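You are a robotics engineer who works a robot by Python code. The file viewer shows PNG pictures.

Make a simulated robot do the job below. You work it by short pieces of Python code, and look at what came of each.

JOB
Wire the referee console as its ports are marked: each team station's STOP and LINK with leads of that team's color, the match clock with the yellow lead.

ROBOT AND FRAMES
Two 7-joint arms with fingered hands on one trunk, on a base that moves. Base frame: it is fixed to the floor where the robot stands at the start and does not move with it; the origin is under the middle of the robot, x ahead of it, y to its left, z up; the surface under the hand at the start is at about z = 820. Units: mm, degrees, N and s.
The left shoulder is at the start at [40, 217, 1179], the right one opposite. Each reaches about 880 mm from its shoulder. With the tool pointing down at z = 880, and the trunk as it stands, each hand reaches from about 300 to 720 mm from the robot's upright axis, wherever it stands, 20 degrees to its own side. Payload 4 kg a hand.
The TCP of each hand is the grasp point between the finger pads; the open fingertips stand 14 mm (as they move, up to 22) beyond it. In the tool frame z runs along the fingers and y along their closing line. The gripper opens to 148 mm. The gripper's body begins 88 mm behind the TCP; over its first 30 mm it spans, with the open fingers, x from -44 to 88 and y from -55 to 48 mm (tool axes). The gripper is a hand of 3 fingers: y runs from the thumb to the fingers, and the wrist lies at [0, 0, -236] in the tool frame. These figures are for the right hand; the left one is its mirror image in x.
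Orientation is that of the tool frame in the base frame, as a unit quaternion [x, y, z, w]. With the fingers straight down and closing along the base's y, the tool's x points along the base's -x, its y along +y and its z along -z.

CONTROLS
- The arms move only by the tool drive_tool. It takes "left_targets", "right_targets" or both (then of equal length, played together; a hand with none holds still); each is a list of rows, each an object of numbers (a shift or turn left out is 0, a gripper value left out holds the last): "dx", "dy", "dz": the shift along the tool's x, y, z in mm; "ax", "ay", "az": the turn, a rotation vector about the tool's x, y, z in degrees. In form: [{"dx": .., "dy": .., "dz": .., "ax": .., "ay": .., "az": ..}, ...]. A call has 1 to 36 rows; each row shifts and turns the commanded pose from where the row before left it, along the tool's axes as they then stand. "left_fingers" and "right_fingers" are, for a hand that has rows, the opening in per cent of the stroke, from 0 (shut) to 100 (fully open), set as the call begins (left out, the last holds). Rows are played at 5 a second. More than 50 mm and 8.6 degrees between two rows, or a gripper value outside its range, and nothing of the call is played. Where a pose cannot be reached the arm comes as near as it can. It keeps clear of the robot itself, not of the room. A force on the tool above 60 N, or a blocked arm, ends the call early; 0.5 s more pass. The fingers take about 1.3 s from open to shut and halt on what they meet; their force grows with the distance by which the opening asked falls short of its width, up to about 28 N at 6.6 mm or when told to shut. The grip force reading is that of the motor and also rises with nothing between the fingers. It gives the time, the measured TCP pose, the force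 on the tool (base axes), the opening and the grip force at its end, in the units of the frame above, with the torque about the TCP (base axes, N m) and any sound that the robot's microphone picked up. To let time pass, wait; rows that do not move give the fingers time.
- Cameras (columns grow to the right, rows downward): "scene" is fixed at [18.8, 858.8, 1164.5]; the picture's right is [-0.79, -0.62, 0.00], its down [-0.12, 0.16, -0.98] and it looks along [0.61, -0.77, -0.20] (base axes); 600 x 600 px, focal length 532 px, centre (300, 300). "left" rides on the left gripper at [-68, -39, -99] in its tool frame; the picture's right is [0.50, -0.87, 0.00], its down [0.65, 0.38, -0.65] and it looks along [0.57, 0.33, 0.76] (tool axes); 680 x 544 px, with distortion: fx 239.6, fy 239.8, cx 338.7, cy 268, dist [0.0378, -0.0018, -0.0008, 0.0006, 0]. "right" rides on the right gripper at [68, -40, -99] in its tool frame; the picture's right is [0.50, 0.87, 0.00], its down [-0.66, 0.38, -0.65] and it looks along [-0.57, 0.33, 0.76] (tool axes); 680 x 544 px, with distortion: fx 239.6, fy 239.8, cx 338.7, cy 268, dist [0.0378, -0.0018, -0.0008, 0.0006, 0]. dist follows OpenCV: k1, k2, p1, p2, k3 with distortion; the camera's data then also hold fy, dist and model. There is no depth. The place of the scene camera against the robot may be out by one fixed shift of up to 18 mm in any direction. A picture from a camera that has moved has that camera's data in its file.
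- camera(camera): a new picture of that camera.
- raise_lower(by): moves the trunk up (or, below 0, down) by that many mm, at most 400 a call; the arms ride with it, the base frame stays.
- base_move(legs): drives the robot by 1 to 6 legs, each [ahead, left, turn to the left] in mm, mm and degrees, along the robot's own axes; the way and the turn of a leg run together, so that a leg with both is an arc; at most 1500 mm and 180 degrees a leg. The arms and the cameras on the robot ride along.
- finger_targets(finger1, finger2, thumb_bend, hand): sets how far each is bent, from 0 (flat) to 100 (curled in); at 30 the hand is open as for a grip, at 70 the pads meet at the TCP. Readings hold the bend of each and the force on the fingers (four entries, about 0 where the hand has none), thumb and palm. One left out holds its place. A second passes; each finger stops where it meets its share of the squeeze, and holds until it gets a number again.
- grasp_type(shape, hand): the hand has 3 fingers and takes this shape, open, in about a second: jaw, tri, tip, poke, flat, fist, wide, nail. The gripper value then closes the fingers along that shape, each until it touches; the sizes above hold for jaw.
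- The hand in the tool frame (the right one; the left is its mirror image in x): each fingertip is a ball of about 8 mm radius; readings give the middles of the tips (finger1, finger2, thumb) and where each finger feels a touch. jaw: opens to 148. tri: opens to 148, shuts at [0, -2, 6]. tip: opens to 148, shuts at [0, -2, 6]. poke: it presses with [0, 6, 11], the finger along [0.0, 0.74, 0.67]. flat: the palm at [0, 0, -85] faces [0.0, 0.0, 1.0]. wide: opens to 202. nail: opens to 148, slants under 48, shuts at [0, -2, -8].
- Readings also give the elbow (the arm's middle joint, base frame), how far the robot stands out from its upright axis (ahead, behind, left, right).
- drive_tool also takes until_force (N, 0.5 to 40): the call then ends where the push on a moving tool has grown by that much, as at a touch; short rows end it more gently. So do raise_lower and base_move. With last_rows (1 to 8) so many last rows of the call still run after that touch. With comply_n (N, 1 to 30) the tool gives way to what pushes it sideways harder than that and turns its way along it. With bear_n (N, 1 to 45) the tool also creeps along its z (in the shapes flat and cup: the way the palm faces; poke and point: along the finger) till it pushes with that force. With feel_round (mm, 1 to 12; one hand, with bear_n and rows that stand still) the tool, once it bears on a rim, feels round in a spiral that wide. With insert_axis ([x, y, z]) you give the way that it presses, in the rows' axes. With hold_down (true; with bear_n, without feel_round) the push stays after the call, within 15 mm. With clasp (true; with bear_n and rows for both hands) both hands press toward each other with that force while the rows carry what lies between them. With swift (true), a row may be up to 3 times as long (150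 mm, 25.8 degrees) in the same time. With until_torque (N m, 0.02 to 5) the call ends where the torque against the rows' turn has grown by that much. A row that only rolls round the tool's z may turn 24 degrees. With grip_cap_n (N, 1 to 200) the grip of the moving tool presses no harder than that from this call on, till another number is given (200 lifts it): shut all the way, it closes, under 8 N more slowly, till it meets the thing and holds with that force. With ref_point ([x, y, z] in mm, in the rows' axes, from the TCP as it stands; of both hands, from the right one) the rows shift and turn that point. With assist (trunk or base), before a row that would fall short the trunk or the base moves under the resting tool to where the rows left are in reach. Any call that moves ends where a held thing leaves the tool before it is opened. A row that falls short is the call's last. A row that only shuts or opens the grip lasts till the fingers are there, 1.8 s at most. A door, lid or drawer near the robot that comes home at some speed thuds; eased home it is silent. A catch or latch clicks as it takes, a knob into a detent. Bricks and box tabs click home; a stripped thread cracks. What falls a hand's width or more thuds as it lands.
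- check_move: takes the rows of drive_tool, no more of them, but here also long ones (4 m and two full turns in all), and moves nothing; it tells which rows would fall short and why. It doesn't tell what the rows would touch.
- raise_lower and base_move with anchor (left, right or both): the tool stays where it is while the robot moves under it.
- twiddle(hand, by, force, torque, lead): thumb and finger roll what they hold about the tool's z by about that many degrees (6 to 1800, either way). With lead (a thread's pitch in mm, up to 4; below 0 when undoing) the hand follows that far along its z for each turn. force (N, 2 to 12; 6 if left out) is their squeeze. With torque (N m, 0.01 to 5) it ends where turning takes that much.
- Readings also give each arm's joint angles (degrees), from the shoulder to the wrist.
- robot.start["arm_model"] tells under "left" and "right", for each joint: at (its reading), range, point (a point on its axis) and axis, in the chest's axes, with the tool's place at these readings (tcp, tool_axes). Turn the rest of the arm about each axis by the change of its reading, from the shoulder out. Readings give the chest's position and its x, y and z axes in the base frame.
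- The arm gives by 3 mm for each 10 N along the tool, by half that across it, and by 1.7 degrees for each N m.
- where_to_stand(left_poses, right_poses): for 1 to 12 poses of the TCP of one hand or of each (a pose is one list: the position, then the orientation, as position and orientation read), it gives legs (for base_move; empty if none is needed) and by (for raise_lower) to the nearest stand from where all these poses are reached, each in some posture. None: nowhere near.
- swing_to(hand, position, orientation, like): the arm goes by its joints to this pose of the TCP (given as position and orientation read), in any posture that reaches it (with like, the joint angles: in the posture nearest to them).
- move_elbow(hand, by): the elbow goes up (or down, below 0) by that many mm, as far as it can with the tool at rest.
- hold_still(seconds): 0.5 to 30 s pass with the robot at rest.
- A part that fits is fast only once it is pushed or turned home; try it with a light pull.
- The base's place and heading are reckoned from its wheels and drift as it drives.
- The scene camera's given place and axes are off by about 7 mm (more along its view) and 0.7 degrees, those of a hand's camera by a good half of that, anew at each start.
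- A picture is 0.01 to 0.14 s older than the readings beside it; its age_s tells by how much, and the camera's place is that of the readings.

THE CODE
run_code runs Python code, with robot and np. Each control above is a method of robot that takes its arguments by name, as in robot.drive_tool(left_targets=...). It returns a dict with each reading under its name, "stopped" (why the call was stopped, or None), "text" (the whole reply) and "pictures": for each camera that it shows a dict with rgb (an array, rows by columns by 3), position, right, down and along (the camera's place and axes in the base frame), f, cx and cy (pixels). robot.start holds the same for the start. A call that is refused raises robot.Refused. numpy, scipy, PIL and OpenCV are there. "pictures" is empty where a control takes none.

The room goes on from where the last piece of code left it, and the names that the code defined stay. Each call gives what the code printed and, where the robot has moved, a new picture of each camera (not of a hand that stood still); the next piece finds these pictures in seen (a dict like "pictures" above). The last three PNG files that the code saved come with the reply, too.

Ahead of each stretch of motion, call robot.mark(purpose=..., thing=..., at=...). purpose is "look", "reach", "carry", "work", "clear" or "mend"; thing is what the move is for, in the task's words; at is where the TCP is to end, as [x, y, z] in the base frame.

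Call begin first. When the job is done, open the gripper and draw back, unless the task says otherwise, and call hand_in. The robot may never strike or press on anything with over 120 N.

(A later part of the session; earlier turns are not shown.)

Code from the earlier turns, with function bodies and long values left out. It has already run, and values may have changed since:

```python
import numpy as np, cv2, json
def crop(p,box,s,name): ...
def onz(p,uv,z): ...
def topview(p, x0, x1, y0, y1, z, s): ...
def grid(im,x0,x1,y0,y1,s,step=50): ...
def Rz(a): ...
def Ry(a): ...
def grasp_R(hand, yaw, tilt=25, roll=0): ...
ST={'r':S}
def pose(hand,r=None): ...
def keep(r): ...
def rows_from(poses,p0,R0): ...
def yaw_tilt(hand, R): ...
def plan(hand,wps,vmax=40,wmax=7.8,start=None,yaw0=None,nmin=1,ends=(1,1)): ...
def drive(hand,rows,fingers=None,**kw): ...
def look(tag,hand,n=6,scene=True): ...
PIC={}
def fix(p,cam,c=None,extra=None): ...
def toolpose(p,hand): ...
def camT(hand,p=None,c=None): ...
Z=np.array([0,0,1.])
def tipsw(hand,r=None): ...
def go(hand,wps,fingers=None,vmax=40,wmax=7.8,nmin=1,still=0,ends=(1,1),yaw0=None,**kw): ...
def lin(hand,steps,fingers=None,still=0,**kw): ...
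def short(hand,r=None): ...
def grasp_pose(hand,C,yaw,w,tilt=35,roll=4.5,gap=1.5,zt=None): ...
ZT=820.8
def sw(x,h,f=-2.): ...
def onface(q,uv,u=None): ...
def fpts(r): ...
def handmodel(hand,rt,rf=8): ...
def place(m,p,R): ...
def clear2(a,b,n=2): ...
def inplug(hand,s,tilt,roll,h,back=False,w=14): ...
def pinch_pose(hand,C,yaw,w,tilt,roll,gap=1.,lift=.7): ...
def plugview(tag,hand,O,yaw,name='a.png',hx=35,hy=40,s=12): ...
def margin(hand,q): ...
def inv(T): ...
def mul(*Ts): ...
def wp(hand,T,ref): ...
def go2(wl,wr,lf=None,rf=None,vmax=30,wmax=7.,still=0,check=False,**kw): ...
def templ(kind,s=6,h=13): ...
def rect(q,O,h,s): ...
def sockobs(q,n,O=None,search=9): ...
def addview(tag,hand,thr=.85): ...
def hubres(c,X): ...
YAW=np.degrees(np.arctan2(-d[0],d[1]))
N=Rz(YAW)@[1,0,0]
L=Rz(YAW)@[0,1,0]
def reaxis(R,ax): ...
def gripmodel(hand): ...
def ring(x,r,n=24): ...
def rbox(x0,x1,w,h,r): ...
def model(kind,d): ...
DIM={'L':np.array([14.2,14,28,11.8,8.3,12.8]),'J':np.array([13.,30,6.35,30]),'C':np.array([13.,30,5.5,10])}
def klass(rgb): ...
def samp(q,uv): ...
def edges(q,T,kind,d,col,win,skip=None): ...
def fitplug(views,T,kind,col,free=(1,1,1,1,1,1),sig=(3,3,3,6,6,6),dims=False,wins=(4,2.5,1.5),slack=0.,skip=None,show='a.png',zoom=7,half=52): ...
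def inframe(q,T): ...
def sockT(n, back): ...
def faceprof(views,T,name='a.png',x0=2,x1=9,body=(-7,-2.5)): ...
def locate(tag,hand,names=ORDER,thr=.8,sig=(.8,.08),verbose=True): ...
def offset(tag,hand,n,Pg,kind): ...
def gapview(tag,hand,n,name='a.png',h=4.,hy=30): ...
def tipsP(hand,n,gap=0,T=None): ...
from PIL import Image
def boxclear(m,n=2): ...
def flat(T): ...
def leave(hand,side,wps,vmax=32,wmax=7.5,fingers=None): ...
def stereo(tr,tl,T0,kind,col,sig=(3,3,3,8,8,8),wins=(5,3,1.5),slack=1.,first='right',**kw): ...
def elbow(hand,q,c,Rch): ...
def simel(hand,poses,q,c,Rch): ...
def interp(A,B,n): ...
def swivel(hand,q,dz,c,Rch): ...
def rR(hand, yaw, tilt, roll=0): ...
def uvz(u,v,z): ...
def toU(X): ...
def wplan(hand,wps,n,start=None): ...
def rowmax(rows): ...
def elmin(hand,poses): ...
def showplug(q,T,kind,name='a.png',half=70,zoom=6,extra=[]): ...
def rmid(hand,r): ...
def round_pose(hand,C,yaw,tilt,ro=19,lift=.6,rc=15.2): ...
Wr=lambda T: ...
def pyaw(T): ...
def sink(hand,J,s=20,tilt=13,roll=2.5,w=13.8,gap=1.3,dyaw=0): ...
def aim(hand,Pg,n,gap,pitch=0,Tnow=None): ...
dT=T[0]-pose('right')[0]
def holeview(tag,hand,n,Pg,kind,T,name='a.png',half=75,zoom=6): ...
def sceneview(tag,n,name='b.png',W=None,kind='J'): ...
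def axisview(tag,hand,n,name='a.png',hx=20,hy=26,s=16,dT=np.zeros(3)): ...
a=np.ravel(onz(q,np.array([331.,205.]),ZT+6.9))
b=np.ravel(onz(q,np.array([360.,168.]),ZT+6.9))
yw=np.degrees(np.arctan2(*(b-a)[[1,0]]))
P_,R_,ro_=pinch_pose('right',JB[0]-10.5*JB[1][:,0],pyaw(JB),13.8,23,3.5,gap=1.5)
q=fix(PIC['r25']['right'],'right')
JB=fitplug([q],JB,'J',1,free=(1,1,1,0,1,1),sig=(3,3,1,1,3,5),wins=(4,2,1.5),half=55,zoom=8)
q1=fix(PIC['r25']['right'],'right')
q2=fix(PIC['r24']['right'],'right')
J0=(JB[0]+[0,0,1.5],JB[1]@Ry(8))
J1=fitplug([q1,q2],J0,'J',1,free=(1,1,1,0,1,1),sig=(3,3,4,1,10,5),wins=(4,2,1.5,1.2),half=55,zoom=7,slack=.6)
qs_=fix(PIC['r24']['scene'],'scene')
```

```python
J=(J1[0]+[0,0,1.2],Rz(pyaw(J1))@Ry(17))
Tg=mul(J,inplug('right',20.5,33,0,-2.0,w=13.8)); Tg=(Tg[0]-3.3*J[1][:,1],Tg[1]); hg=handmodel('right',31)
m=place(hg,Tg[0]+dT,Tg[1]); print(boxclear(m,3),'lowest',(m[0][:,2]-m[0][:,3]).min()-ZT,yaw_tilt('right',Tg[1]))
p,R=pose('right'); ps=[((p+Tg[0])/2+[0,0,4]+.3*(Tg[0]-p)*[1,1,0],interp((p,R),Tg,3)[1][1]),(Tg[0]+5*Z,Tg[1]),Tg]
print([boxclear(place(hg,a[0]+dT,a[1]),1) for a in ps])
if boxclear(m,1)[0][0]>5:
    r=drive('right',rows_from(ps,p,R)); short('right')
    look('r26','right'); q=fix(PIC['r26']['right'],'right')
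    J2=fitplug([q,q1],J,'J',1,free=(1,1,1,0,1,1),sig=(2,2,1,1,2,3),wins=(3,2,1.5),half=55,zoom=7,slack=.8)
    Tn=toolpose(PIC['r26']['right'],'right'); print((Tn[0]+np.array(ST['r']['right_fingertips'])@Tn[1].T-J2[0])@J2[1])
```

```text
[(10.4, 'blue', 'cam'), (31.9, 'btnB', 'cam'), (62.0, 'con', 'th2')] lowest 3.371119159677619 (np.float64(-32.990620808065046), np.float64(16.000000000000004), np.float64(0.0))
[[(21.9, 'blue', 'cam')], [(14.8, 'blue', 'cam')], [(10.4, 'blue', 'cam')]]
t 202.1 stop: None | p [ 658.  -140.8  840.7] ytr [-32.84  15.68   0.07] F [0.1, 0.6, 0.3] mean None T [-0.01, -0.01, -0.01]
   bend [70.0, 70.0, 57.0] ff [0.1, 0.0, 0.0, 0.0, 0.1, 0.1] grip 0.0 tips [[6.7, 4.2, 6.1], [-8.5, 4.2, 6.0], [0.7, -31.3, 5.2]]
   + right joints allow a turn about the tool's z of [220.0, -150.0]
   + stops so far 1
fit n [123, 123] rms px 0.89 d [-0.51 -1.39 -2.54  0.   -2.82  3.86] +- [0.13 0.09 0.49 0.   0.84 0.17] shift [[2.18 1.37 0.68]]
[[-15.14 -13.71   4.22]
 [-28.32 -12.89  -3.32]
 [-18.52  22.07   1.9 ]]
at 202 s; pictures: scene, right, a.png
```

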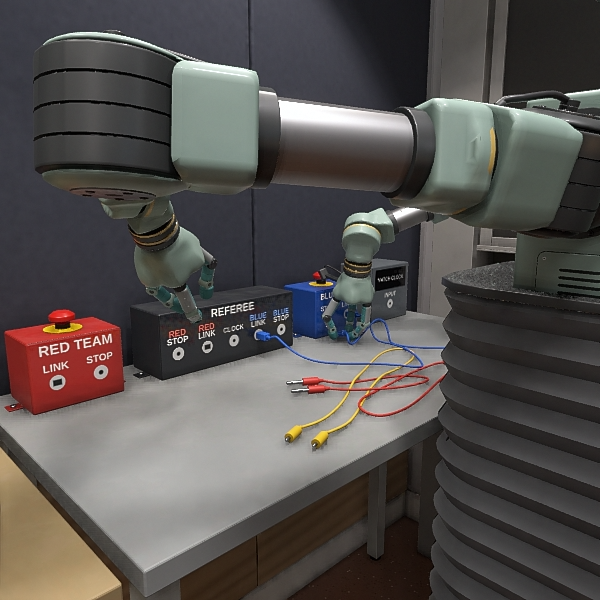

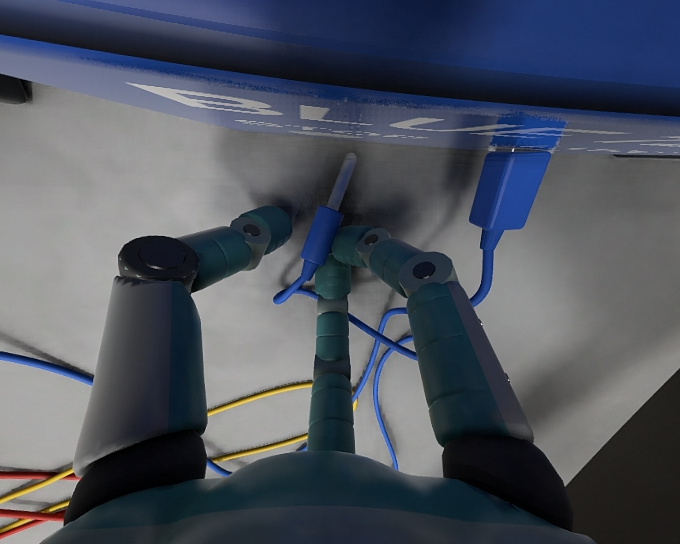

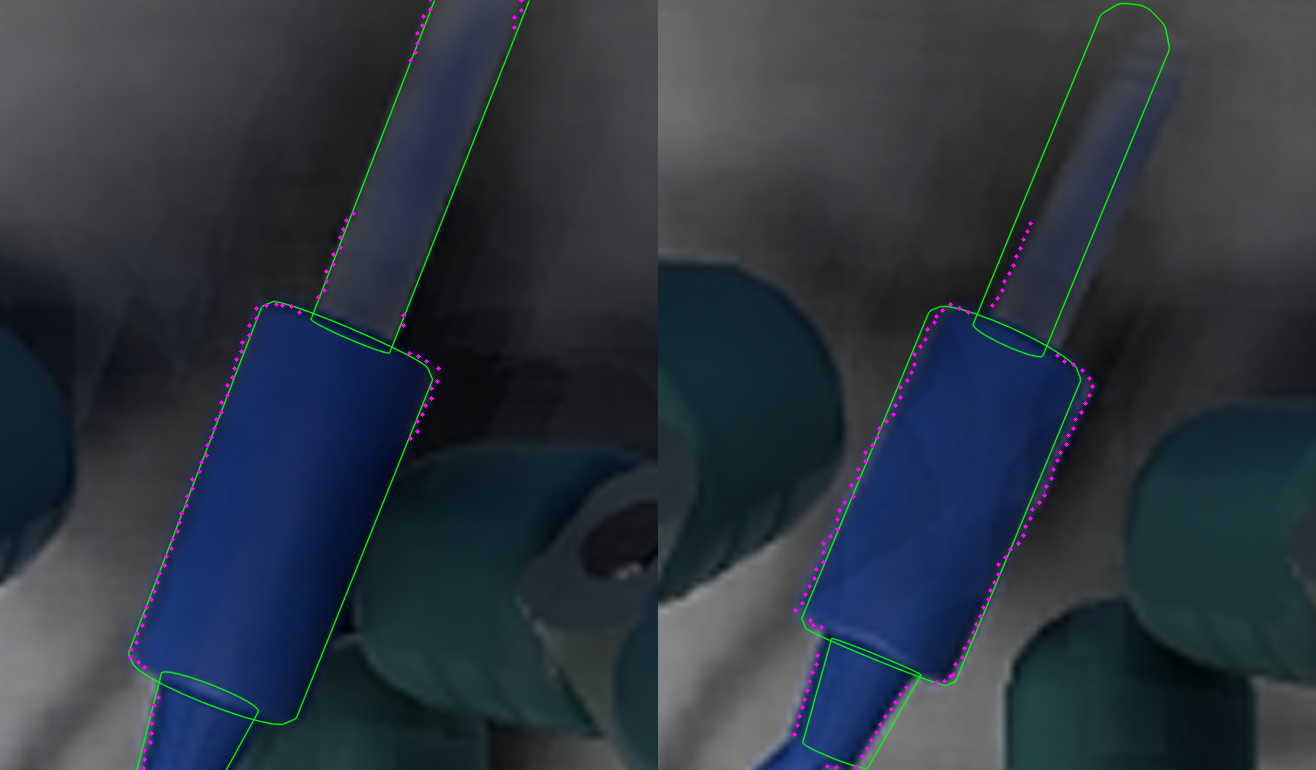

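```python
def abouttip(J,l): return (J[0]+l*J[1][:,0],J[1])
for pit in(15,18,21,24):
    Rj=Rz(pyaw(J2))@Ry(pit); tipc=J2[0]+26.6*J2[1][:,0]; ray_=tipc-q['position']; tipc=q['position']+ray_*(ZT+3.2-q['position'][2])/ray_[2]
    J3=fitplug([q],(tipc-26.6*Rj[:,0],Rj),'J',1,free=(1,1,0,0,0,1),sig=(2,2,1,1,2,3),wins=(3,2,1.5),half=65,zoom=6,show='a.png' if pit==21 else None)
    print(pit,(Tn[0]+np.array(ST['r']['right_fingertips'])@Tn[1].T-J3[0])@J3[1])
qs_=fix(PIC['r26']['scene'],'scene'); showplug(qs_,(J3[0]+dT,J3[1]),'J','b.png',half=25,zoom=18);
```

```text
fit n [131] rms px 0.46 d [-0.01  0.07 -0.    0.    0.    0.38] +- [0.07 0.03 0.   0.   0.   0.08]
15 [[-14.98 -13.95   2.37]
 [-28.03 -12.91  -5.35]
 [-18.1   21.89   0.67]]
fit n [132] rms px 0.44 d [-0.1  0.3 -0.  -0.   0.  -0.1] +- [0.07 0.03 0.   0.   0.   0.08]
18 [[-14.84 -14.3    0.19]
 [-27.48 -13.37  -8.2 ]
 [-18.17  21.51  -1.68]]
fit n [134] rms px 0.5 d [-0.29  0.55 -0.   -0.   -0.   -0.51] +- [0.08 0.03 0.   0.   0.   0.08]
21 [[-14.5  -14.65  -1.98]
 [-26.69 -13.81 -11.02]
 [-17.98  21.13  -4.03]]
fit n [128] rms px 0.58 d [-0.53  0.76 -0.   -0.   -0.   -0.93] +- [0.11 0.03 0.   0.   0.   0.08]
24 [[-13.99 -14.97  -4.15]
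 [-25.7  -14.21 -13.82]
 [-17.62  20.79  -6.36]]
at 202 s; pictures: a.png, b.png
```

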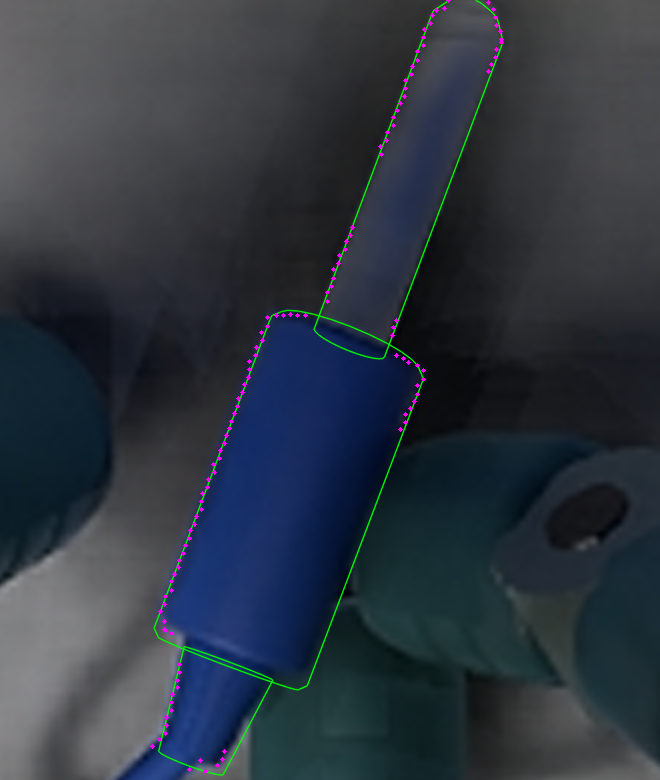

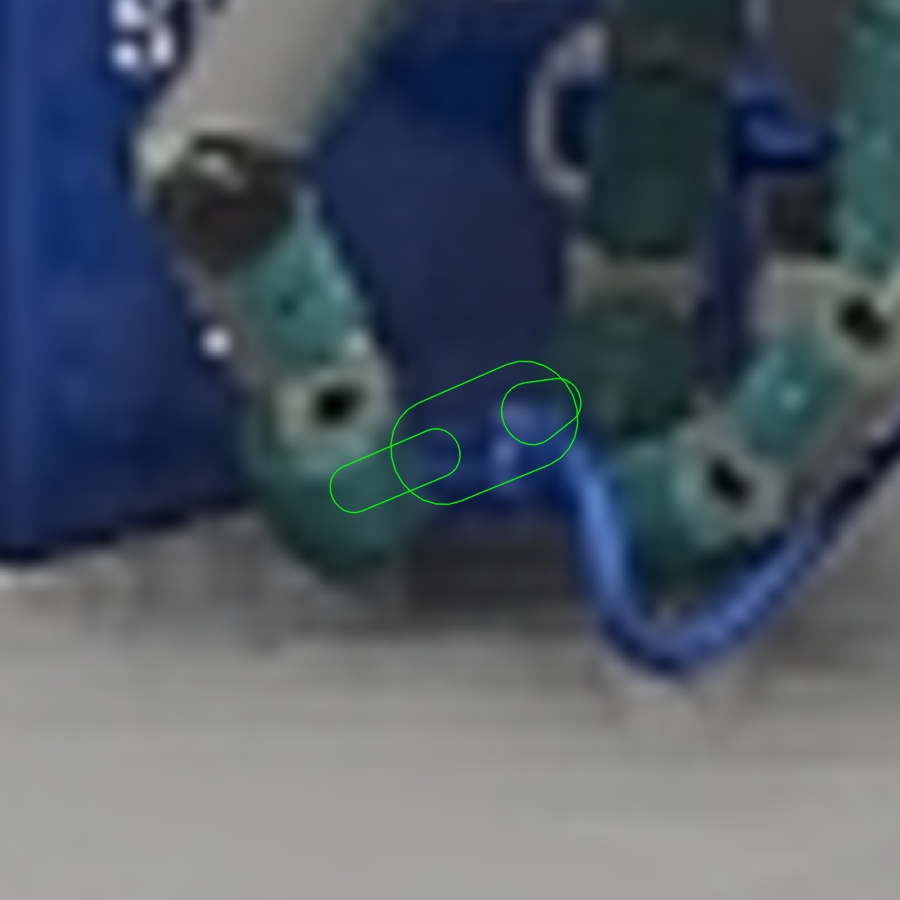

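```python
r=lin('right',[1.3*Z+1.5*(Rz(pyaw(J3))@[1,0,0])])
keep(robot.finger_targets(thumb_bend=75,hand='right')); short('right')
look('r27','right'); crop(PIC['r27']['right'],(260,140,420,320),6,'a.png')
```

```text
t 203.9 stop: None | p [ 661.5 -141.4  842.8] ytr [-32.83  15.79   0.1 ] F [-0.2, 0.3, 0.3] mean [0.18, -0.15, 0.53] T [-0.01, -0.04, 0.05]
   bend [68.0, 68.0, 69.0] ff [10.4, 10.2, 0.1, 0.0, 19.7, 0.1] grip 20.2 tips [[8.1, 6.6, 6.4], [-7.5, 7.1, 6.9], [0.1, -16.1, 9.2]]
   + right_touch [[7.1, 2.2, 8.2], [-5.9, 2.2, 5.5], [1.2, -10.8, 8.1]]
   + stops so far 1
at 204 s; pictures: scene, right, a.png
```

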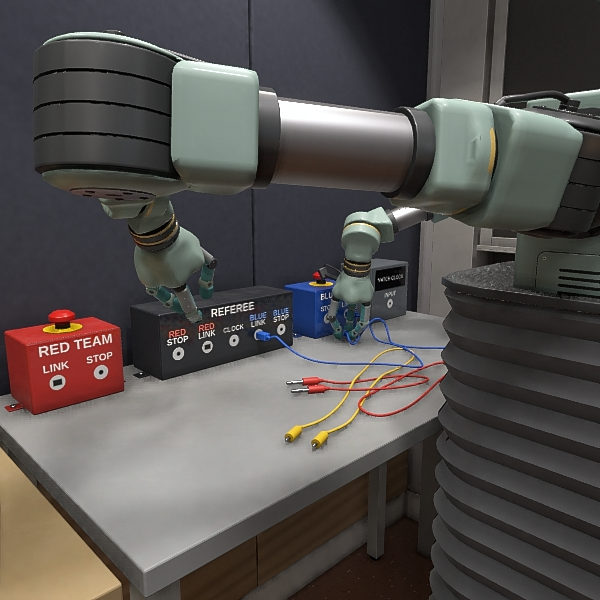

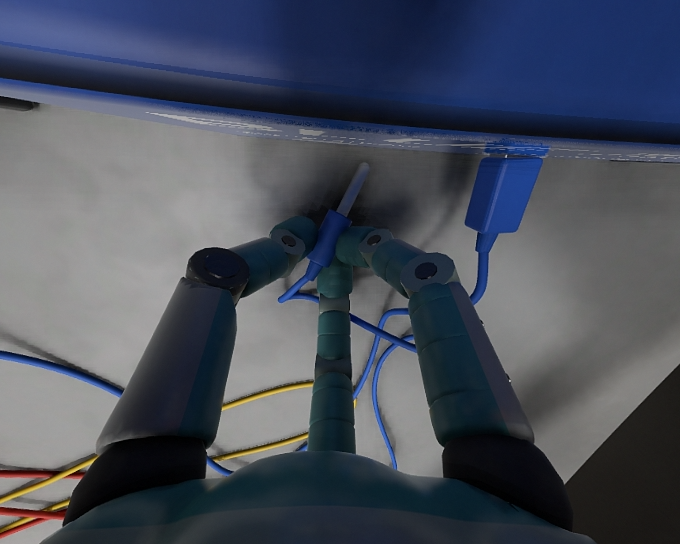

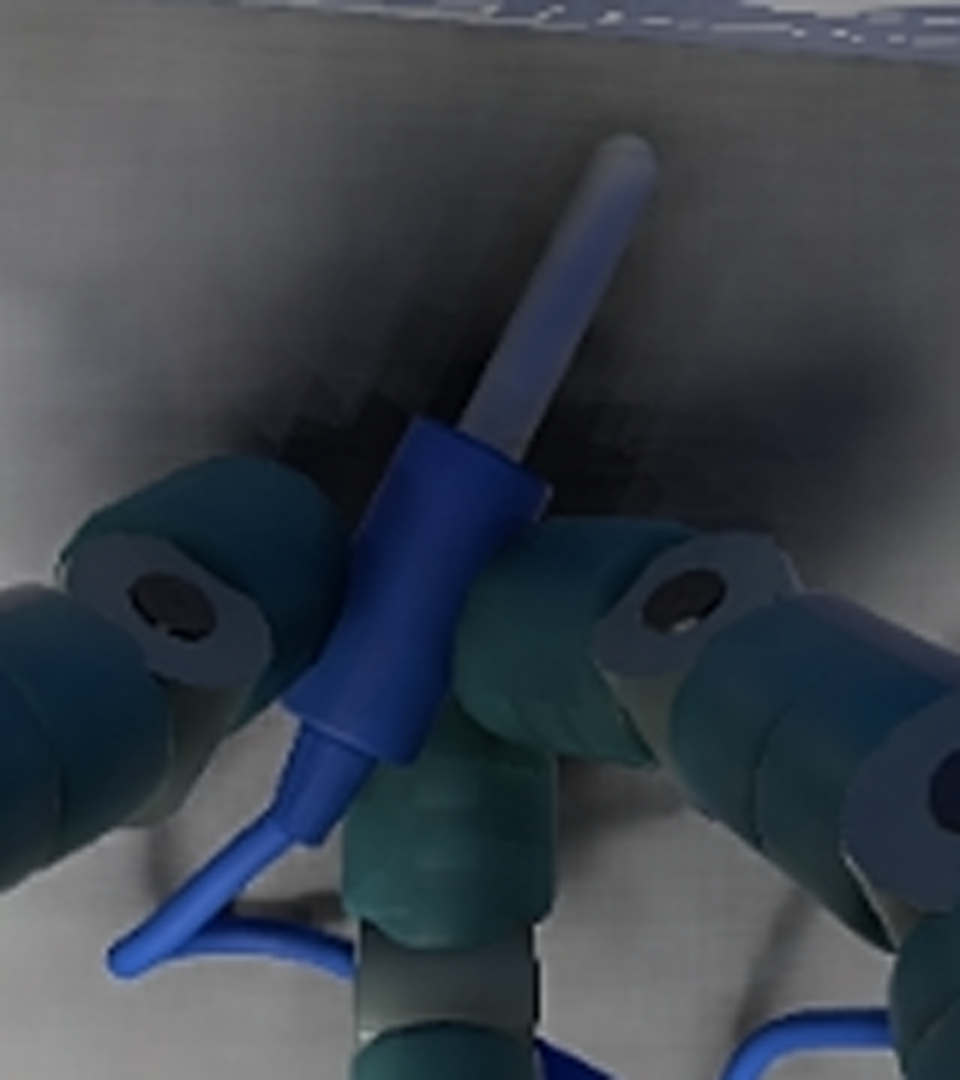

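```python
q=camT('right',PIC['r27']['right'])
PJ=fitplug([q],(np.array([17.3,-4.5,18]),grasp_R('right',0,33).T),'J',1,free=(1,1,1,0,1,1),sig=(3,3,1,1,2,6),wins=(5,3,1.5),show=None); print(PJ[0])
Tt=aim('right',PJ,'BS',66); Tt=(Tt[0]-dT,Tt[1]); p,R=pose('right'); y0,t0,r0=yaw_tilt('right',R)
wr=[(p+10*Z-8*N,y0+1,t0+2,r0),wp('right',Tt,0)]; print(wr[1])
poses,rows=plan('right',wr,14,6); hg=gripmodel('right'); print([boxclear(place(hg,a[0]+dT,a[1]),1)[0][0] for a in poses],[round(728.5-(mul(a,PJ)[0]+30*mul(a,PJ)[1][:,0]+dT)@N,1) for a in poses])
robot.mark(purpose='carry',thing='first blue STOP plug',at=[float(v) for v in Tt[0]])
r=drive('right',rows); short('right')
def measure(tr,tl,hand,Pg,kind,col,sig=(3,3,3,1,6,6),wins=(4,2,1.5,1.2),slack=.8,lsig=(2,.2),half=70,zoom=5):
    """plug in the tool of 'hand' from both hand cameras, each placed by the sockets it sees"""
    T={'right':locate(tr,'right',sig=lsig),'left':locate(tl,'left',sig=lsig)}; tg={'right':tr,'left':tl}; o='left' if hand=='right' else 'right'
    v=[inframe(camT(h,PIC[tg[h]][h]),inv(T[h])) for h in(hand,o)]
    W=fitplug(v,mul(T[hand],Pg),kind,col,free=(1,1,1,kind=='L',1,1),sig=sig,wins=wins,half=half,zoom=zoom,slack=slack)
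    Pn=mul(inv(T[hand]),W); print('plug in tool',Pn[0],'pitch',round(np.degrees(np.arcsin(W[1][2,0])),1),'yaw',round(pyaw(W)-YAW,1),'tips',(T[hand][0]+np.array(ST['r'][hand+'_fingertips'])@T[hand][1].T-W[0])@W[1])
    return Pn,W,T[hand][0]-toolpose(PIC[tg[hand]][hand],hand)[0]
look('r28','right'); look('l25','left',scene=False)
PJ,Wj,dT=measure('r28','l25','right',PJ,'J',1); print(dT)
qs_=fix(PIC['r28']['scene'],'scene'); showplug(qs_,Wj,'J','b.png',half=25,zoom=18);
```

```text
fit n [71] rms px 0.49 d [-0.93  0.13  0.29  0.    0.62 -2.31] +- [0.11 0.1  0.4  0.   0.75 0.19]
[16.68 -4.63 17.25]
(array([ 625.08, -135.94,  869.8 ]), np.float64(-5.3953100638431115), np.float64(33.77132655996753), np.float64(3.752073638057066))
[17.4, 31.9, 45.9, 57.9, 64.0, 66.5, 68.2, 68.9] [np.float64(10.1), np.float64(17.5), np.float64(23.6), np.float64(27.6), np.float64(30.6), np.float64(33.1), np.float64(35.2), np.float64(36.2)]
t 206.2 stop: None | p [ 624.5 -137.6  869.1] ytr [-5.33 33.72  3.77] F [0.1, -0.2, 0.1] mean None T [0.03, 0.0, 0.03]
   bend [69.0, 69.0, 68.0] ff [11.3, 10.8, 0.0, 0.0, 20.2, 0.0] grip 20.9 tips [[8.2, 6.0, 6.3], [-6.5, 5.3, 6.0], [-0.3, -18.0, 9.1]]
   + right_touch [[7.0, 1.1, 9.3], [-6.5, -0.2, 6.3], [-0.5, -13.5, 9.2]]
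   + right joints allow a turn about the tool's z of [220.0, -180.0]
   + stops so far 1
seen ['BS'] shift NLZ [1.47 0.03 0.98] +- [1.16 0.55 1.73] res [ 0. -0.]
seen ['RS', 'cRS', 'cRL', 'cC'] shift NLZ [ 1.73  0.54 -1.15] +- [0.52 0.58 0.66] res [ 0.   0.   0.  -0.  -0.1 -0.  -0.   0. ]
fit n [107, 47] rms px 0.37 d [ 0.13 -0.07 -1.35 -0.   -0.26 -0.66] +- [0.11 0.11 0.47 0.   0.52 0.15] shift [[ 0.5  -0.28  0.21]]
plug in tool [16.04 -4.56 18.45] pitch 0.2 yaw -0.6 tips [[-12.66 -11.23   5.84]
 [-25.12 -11.18  -1.99]
 [-19.46  12.45  -1.17]]
[ 1.46 -0.16  0.98]
at 206 s; pictures: scene, right, a.png, b.png
```

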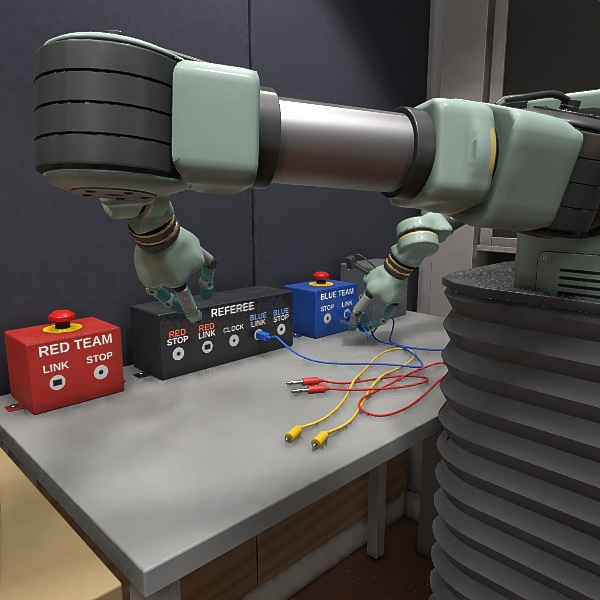

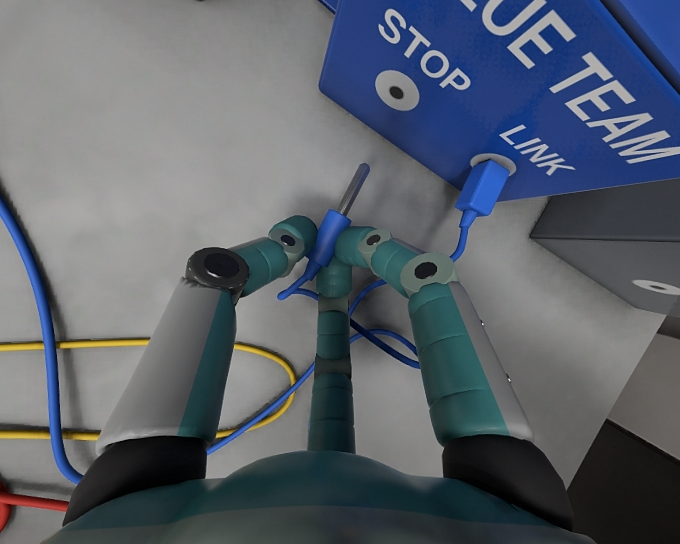

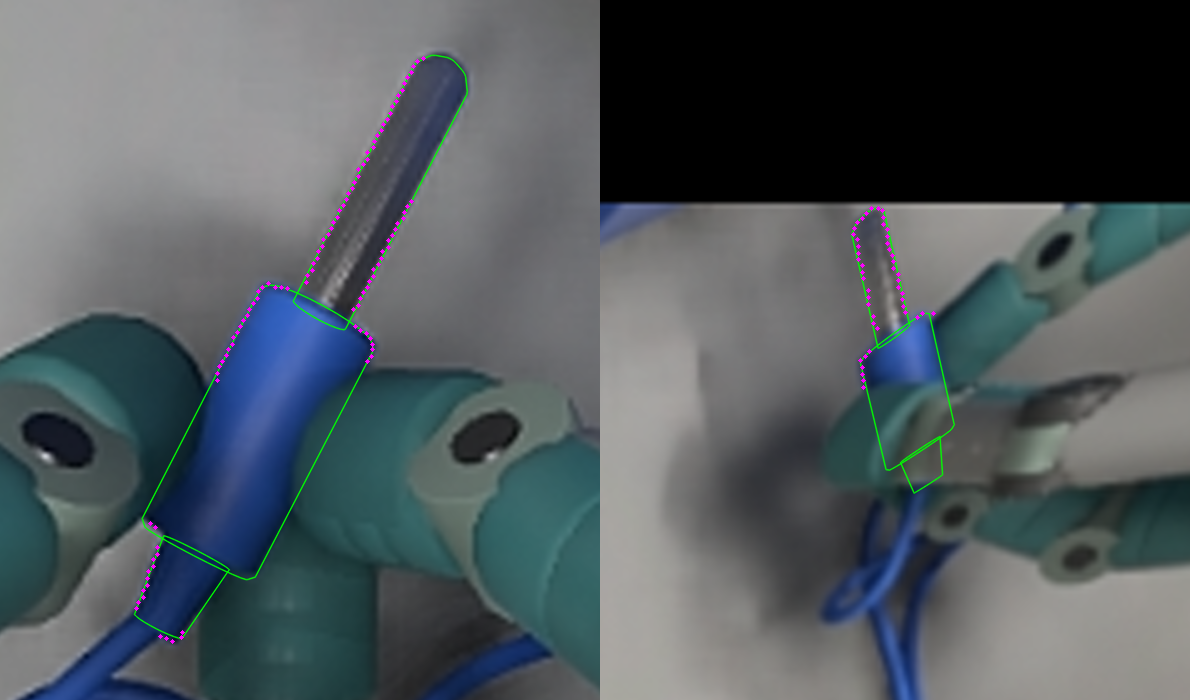

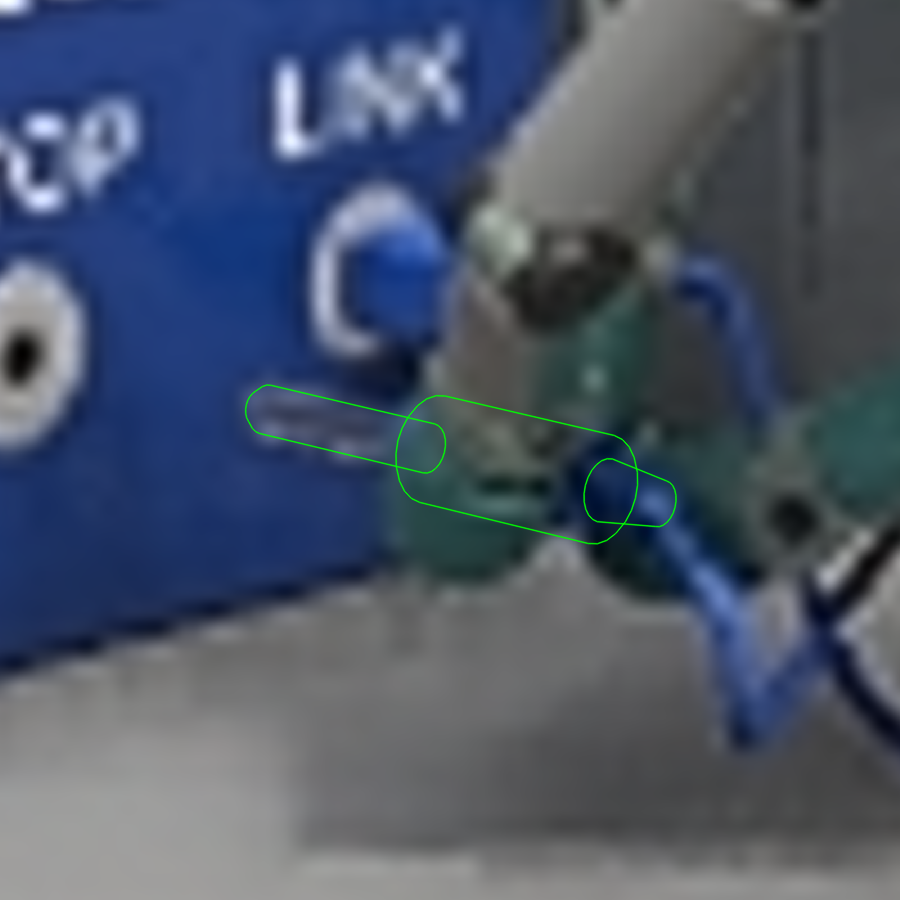

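```python
def approach(hand,Pg,n,kind,dT,ahead=3.,pitch=0):
    Tt=aim(hand,Pg,n,DIM[kind][-1]+ahead,pitch); Tt=(Tt[0]-dT,Tt[1]); p,R=pose(hand)
    ws=[wp(hand,(Tt[0]-10*N,Tt[1]),0),wp(hand,Tt,0)] if np.linalg.norm(Tt[0]-p)>20 else [wp(hand,Tt,0)]
    return go(hand,ws,vmax=14,wmax=6)
print(boxclear(place(hg,*aim('right',PJ,'BS',0)),2))
r=approach('right',PJ,'BS','J',dT); short('right')
look('r29','right'); e,ang,T=offset('r29','right','BS',PJ,'J'); axisview('r29','right','BS',dT=T[0]-toolpose(PIC['r29']['right'],'right')[0]); sceneview('r29','BS')
```

```text
[(2.7, 'blue', 'f+1'), (35.7, 'btnB', 'f+1')]
t 207.5 stop: None | p [ 656.1 -137.4  872.1] ytr [-4.82 33.59  3.85] F [0.1, 0.2, 0.0] mean None T [0.0, 0.01, 0.02]
   bend [69.0, 69.0, 68.0] ff [11.3, 10.8, 0.1, 0.1, 20.1, 0.0] grip 21.1 tips [[8.2, 6.0, 6.3], [-6.5, 5.3, 6.0], [-0.3, -18.0, 9.1]]
   + right_touch [[6.8, 1.1, 10.5], [-6.3, -0.1, 5.0], [-0.4, -13.1, 8.9]]
   + right joints allow a turn about the tool's z of [230.0, -170.0]
   + stops so far 1
seen ['BS', 'CK'] shift NLZ [ 0.58 -0.31  0.07] +- [0.19 0.19 0.36] res [ 0.1 -0.1 -0.1  0.1]
tip to port: ahead, left, up [-4.53  1.45 -0.53] roll pitch yaw [ 3.82 -0.18 -0.2 ]
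at 207 s; pictures: scene, right, a.png, b.png
```

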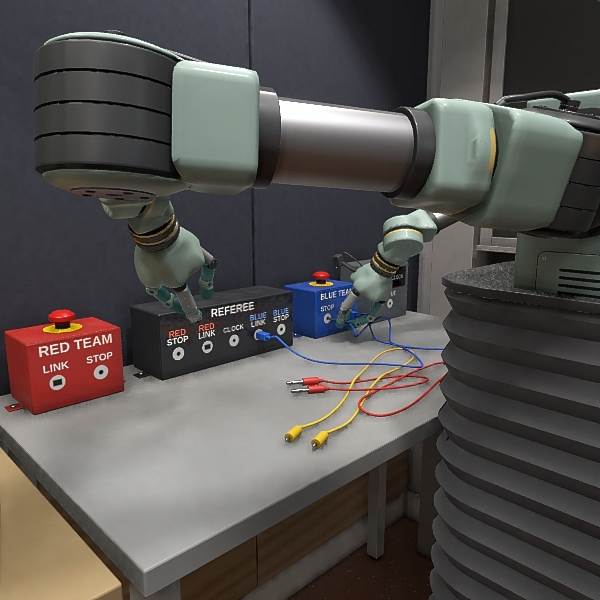

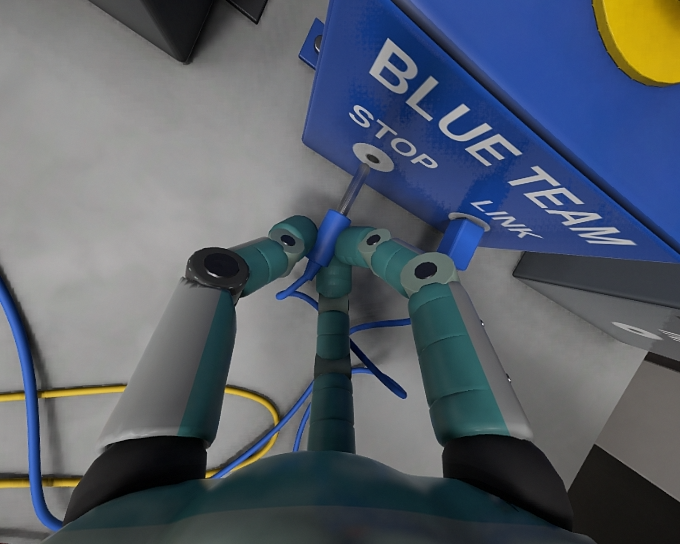

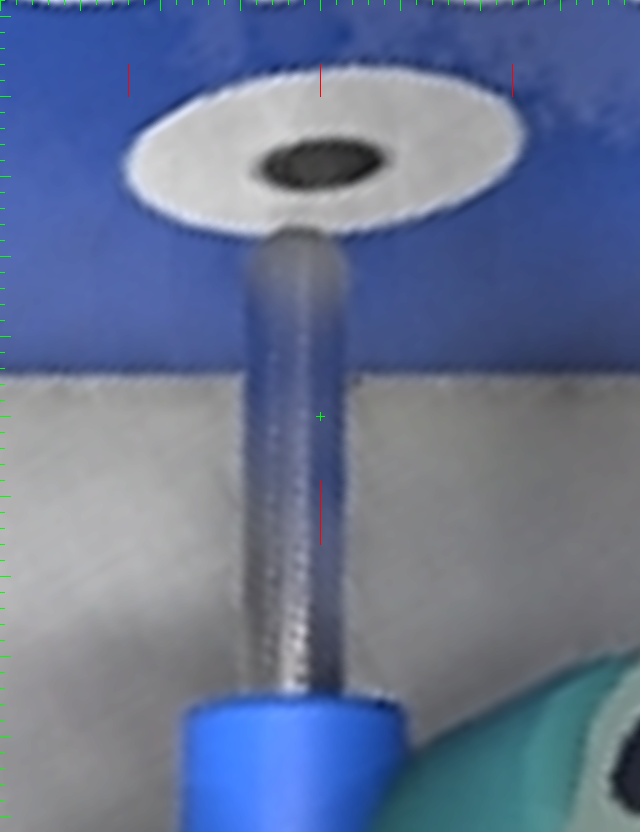

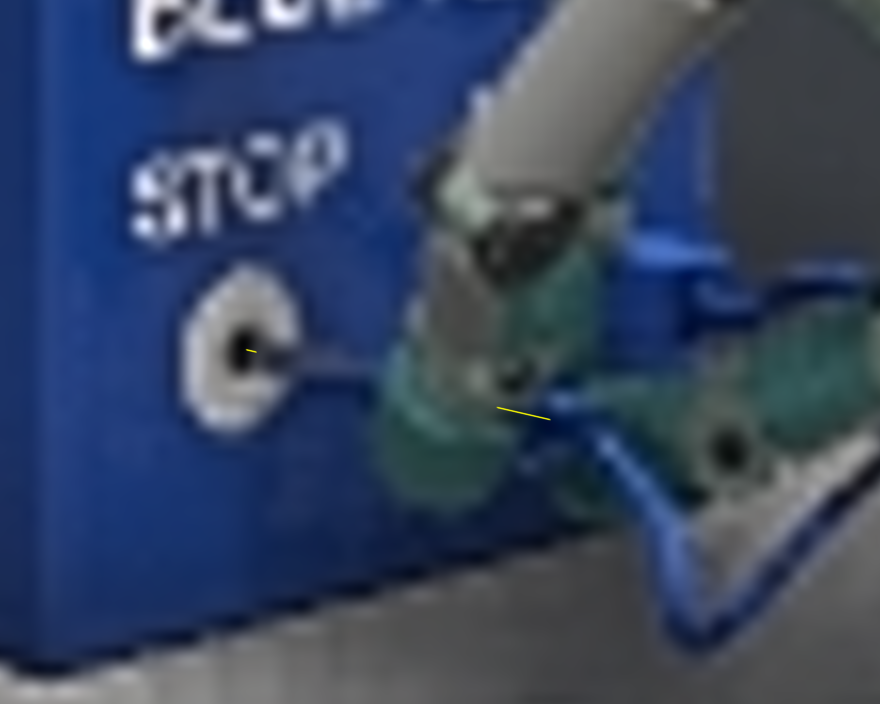

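```python
robot.mark(purpose='work',thing='first blue STOP plug',at=[float(v) for v in aim('right',PJ,'BS',0)[0]])
p0=pose('right')[0]
r=lin('right',[2*N-1.5*L+.5*Z,2*N,2*N,2.5*N]+[3.5*N]*6,until_force=7); short('right'); print(toU(pose('right')[0]-p0))
look('r30','right'); axisview('r30','right','BS',dT=dT)
```

```text
t 210.2 stop: stopped in row 10 (right hand): the force on the tool changed by as much as was asked; the commanded pose now lies on the row's line, as far along as the tool got | p [ 679.3 -142.2  870.3] ytr [-4.62 33.38  3.78] F [-0.6, 1.0, 0.6] mean None T [0.04, -0.03, 0.01]
   bend [69.0, 68.0, 69.0] ff [10.7, 10.0, 0.0, 0.0, 19.2, 0.0] grip 20.0 tips [[6.2, 7.9, 6.5], [-7.7, 5.8, 7.0], [-0.4, -16.3, 9.3]]
   + right_touch [[5.1, 2.2, 7.9], [-7.6, 1.4, 6.2], [0.2, -11.3, 8.1]]
   + right joints allow a turn about the tool's z of [240.0, -170.0]
   + stops so far 1
   + stopped in row 10 (right hand) the force on the tool changed by as much as was asked; the commanded pose now lies on the row's line, as far along as the tool got
[23.63 -1.64 -1.8 ]
at 210 s; pictures: scene, right, a.png
```

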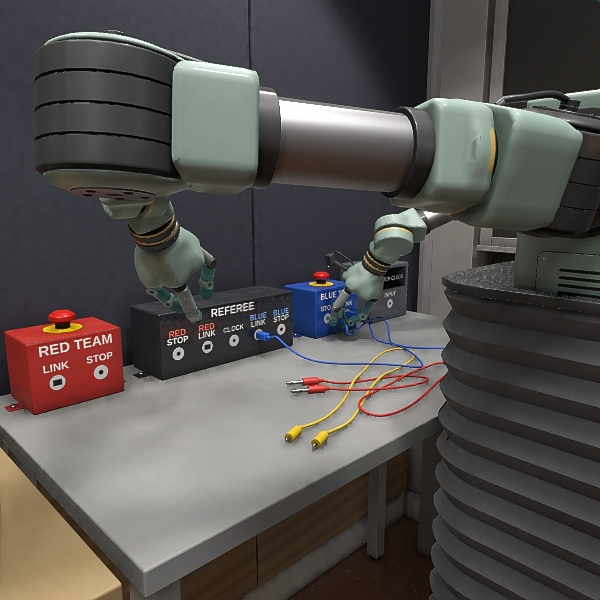

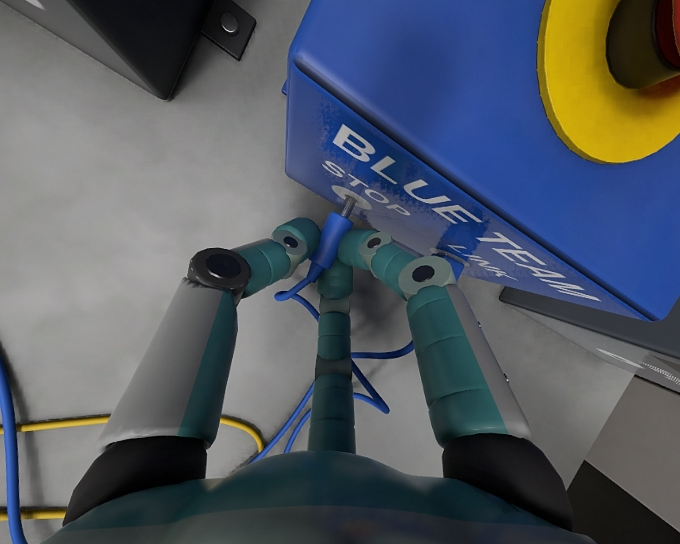

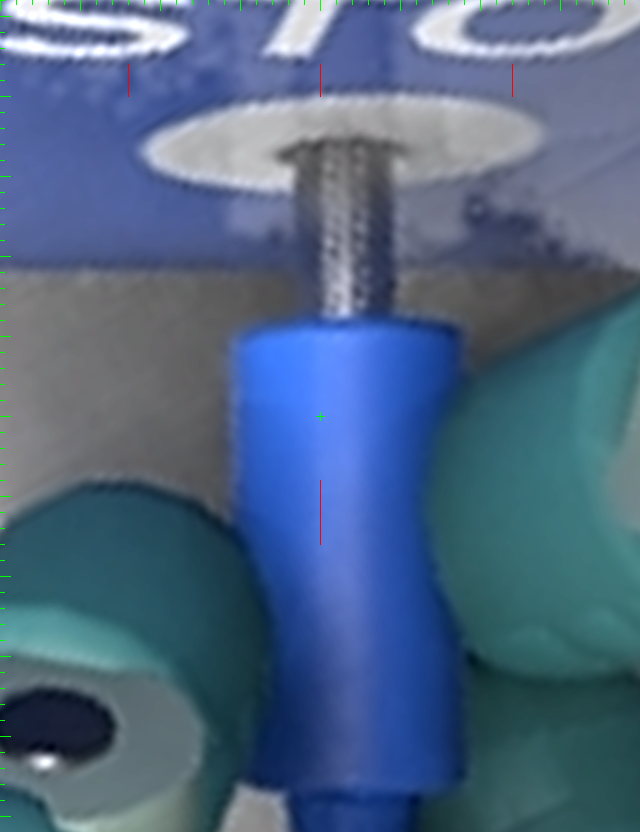

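```python
p0=pose('right')[0]
r=lin('right',[3*N+.5*Z,3*N+.4*Z,3*N,3*N,2.5*N,2*N,2*N,1.5*N,1.5*N],until_force=18); short('right'); print(toU(pose('right')[0]-p0))
look('r31','right'); axisview('r31','right','BS',dT=dT)
```

```text
t 213.1 stop: stopped in row 9 (right hand): the force on the tool changed by as much as was asked; the commanded pose now lies on the row's line, as far along as the tool got | p [ 692.5 -140.3  870.7] ytr [-4.76 33.27  3.7 ] F [-7.1, 2.3, -0.1] mean None T [-0.02, -0.12, -0.08]
   bend [69.0, 68.0, 69.0] ff [17.2, 7.4, 0.0, 0.0, 16.5, 0.0] grip 20.2 tips [[5.7, 8.1, 5.4], [-8.2, 7.9, 6.5], [-0.2, -14.9, 9.3]]
   + right_touch [[4.3, 2.9, 7.5], [-7.3, 2.5, 4.8], [0.6, -11.5, 7.7]]
   + right joints allow a turn about the tool's z of [240.0, -160.0]
   + heard snap
   + stops so far 1
   + stopped in row 9 (right hand) the force on the tool changed by as much as was asked; the commanded pose now lies on the row's line, as far along as the tool got
[12.83  3.65  0.4 ]
at 213 s; pictures: scene, right, a.png
```

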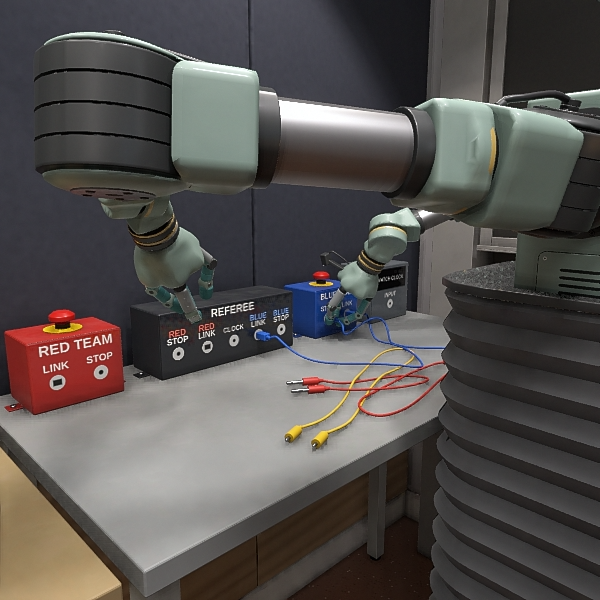

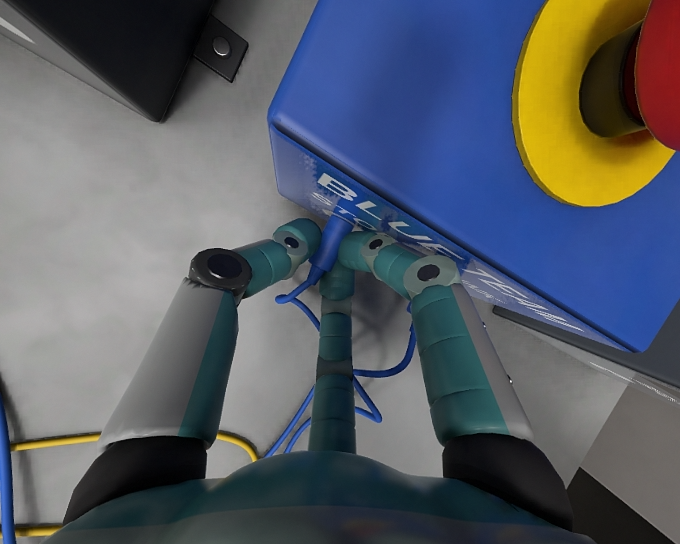

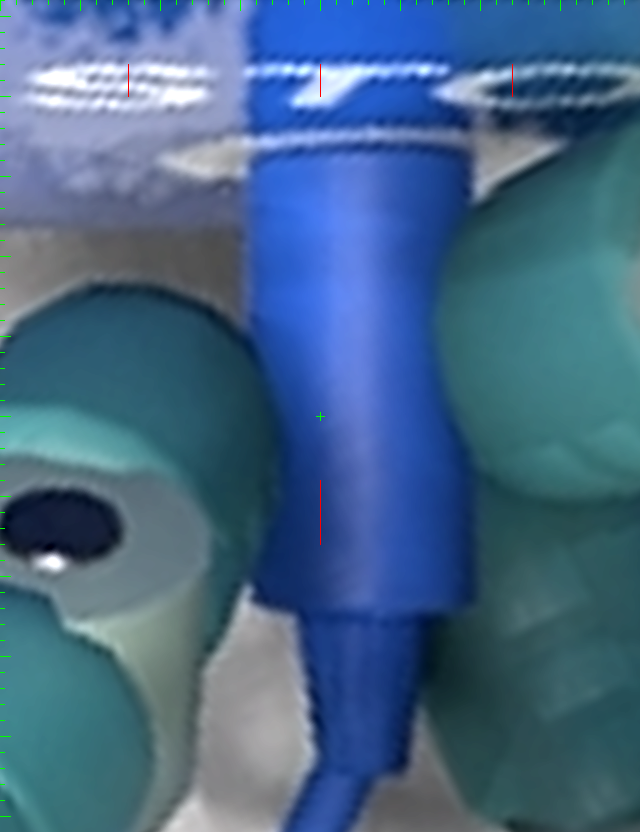

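```python
r=lin('right',[-3*N,-2.5*N],still=2); short('right')
look('r32','right',scene=False); axisview('r32','right','BS',dT=dT)
look('l26','left',scene=False); Tl=locate('l26','left',sig=(2,.2)); ql_=inframe(camT('left',PIC['l26']['left']),inv(Tl))
Image.fromarray(grid(topview(ql_,280,740,-330,400,ZT+5,2),280,740,-330,400,2)).save('b.png')
```

```text
t 214.1 stop: None | p [ 691.9 -144.6  869.8] ytr [-4.91 34.1   3.55] F [5.2, -0.1, -2.0] mean [4.63, 0.07, -1.83] T [0.0, -0.05, -0.03]
   bend [69.0, 69.0, 69.0] ff [10.8, 11.4, 0.0, 0.1, 19.4, 0.0] grip 20.3 tips [[7.2, 6.2, 7.2], [-7.3, 5.4, 7.6], [0.1, -17.8, 9.9]]
   + right_touch [[7.6, 0.3, 8.2], [-6.2, 0.1, 5.4], [0.8, -12.4, 8.6]]
   + right joints allow a turn about the tool's z of [240.0, -170.0]
   + stops so far 1
seen ['RS', 'cRS', 'cRL', 'cC'] shift NLZ [ 0.02  0.26 -0.6 ] +- [0.52 0.58 0.65] res [ 0.   0.   0.  -0.  -0.1 -0.  -0.   0. ]
at 214 s; pictures: scene, a.png, b.png
```

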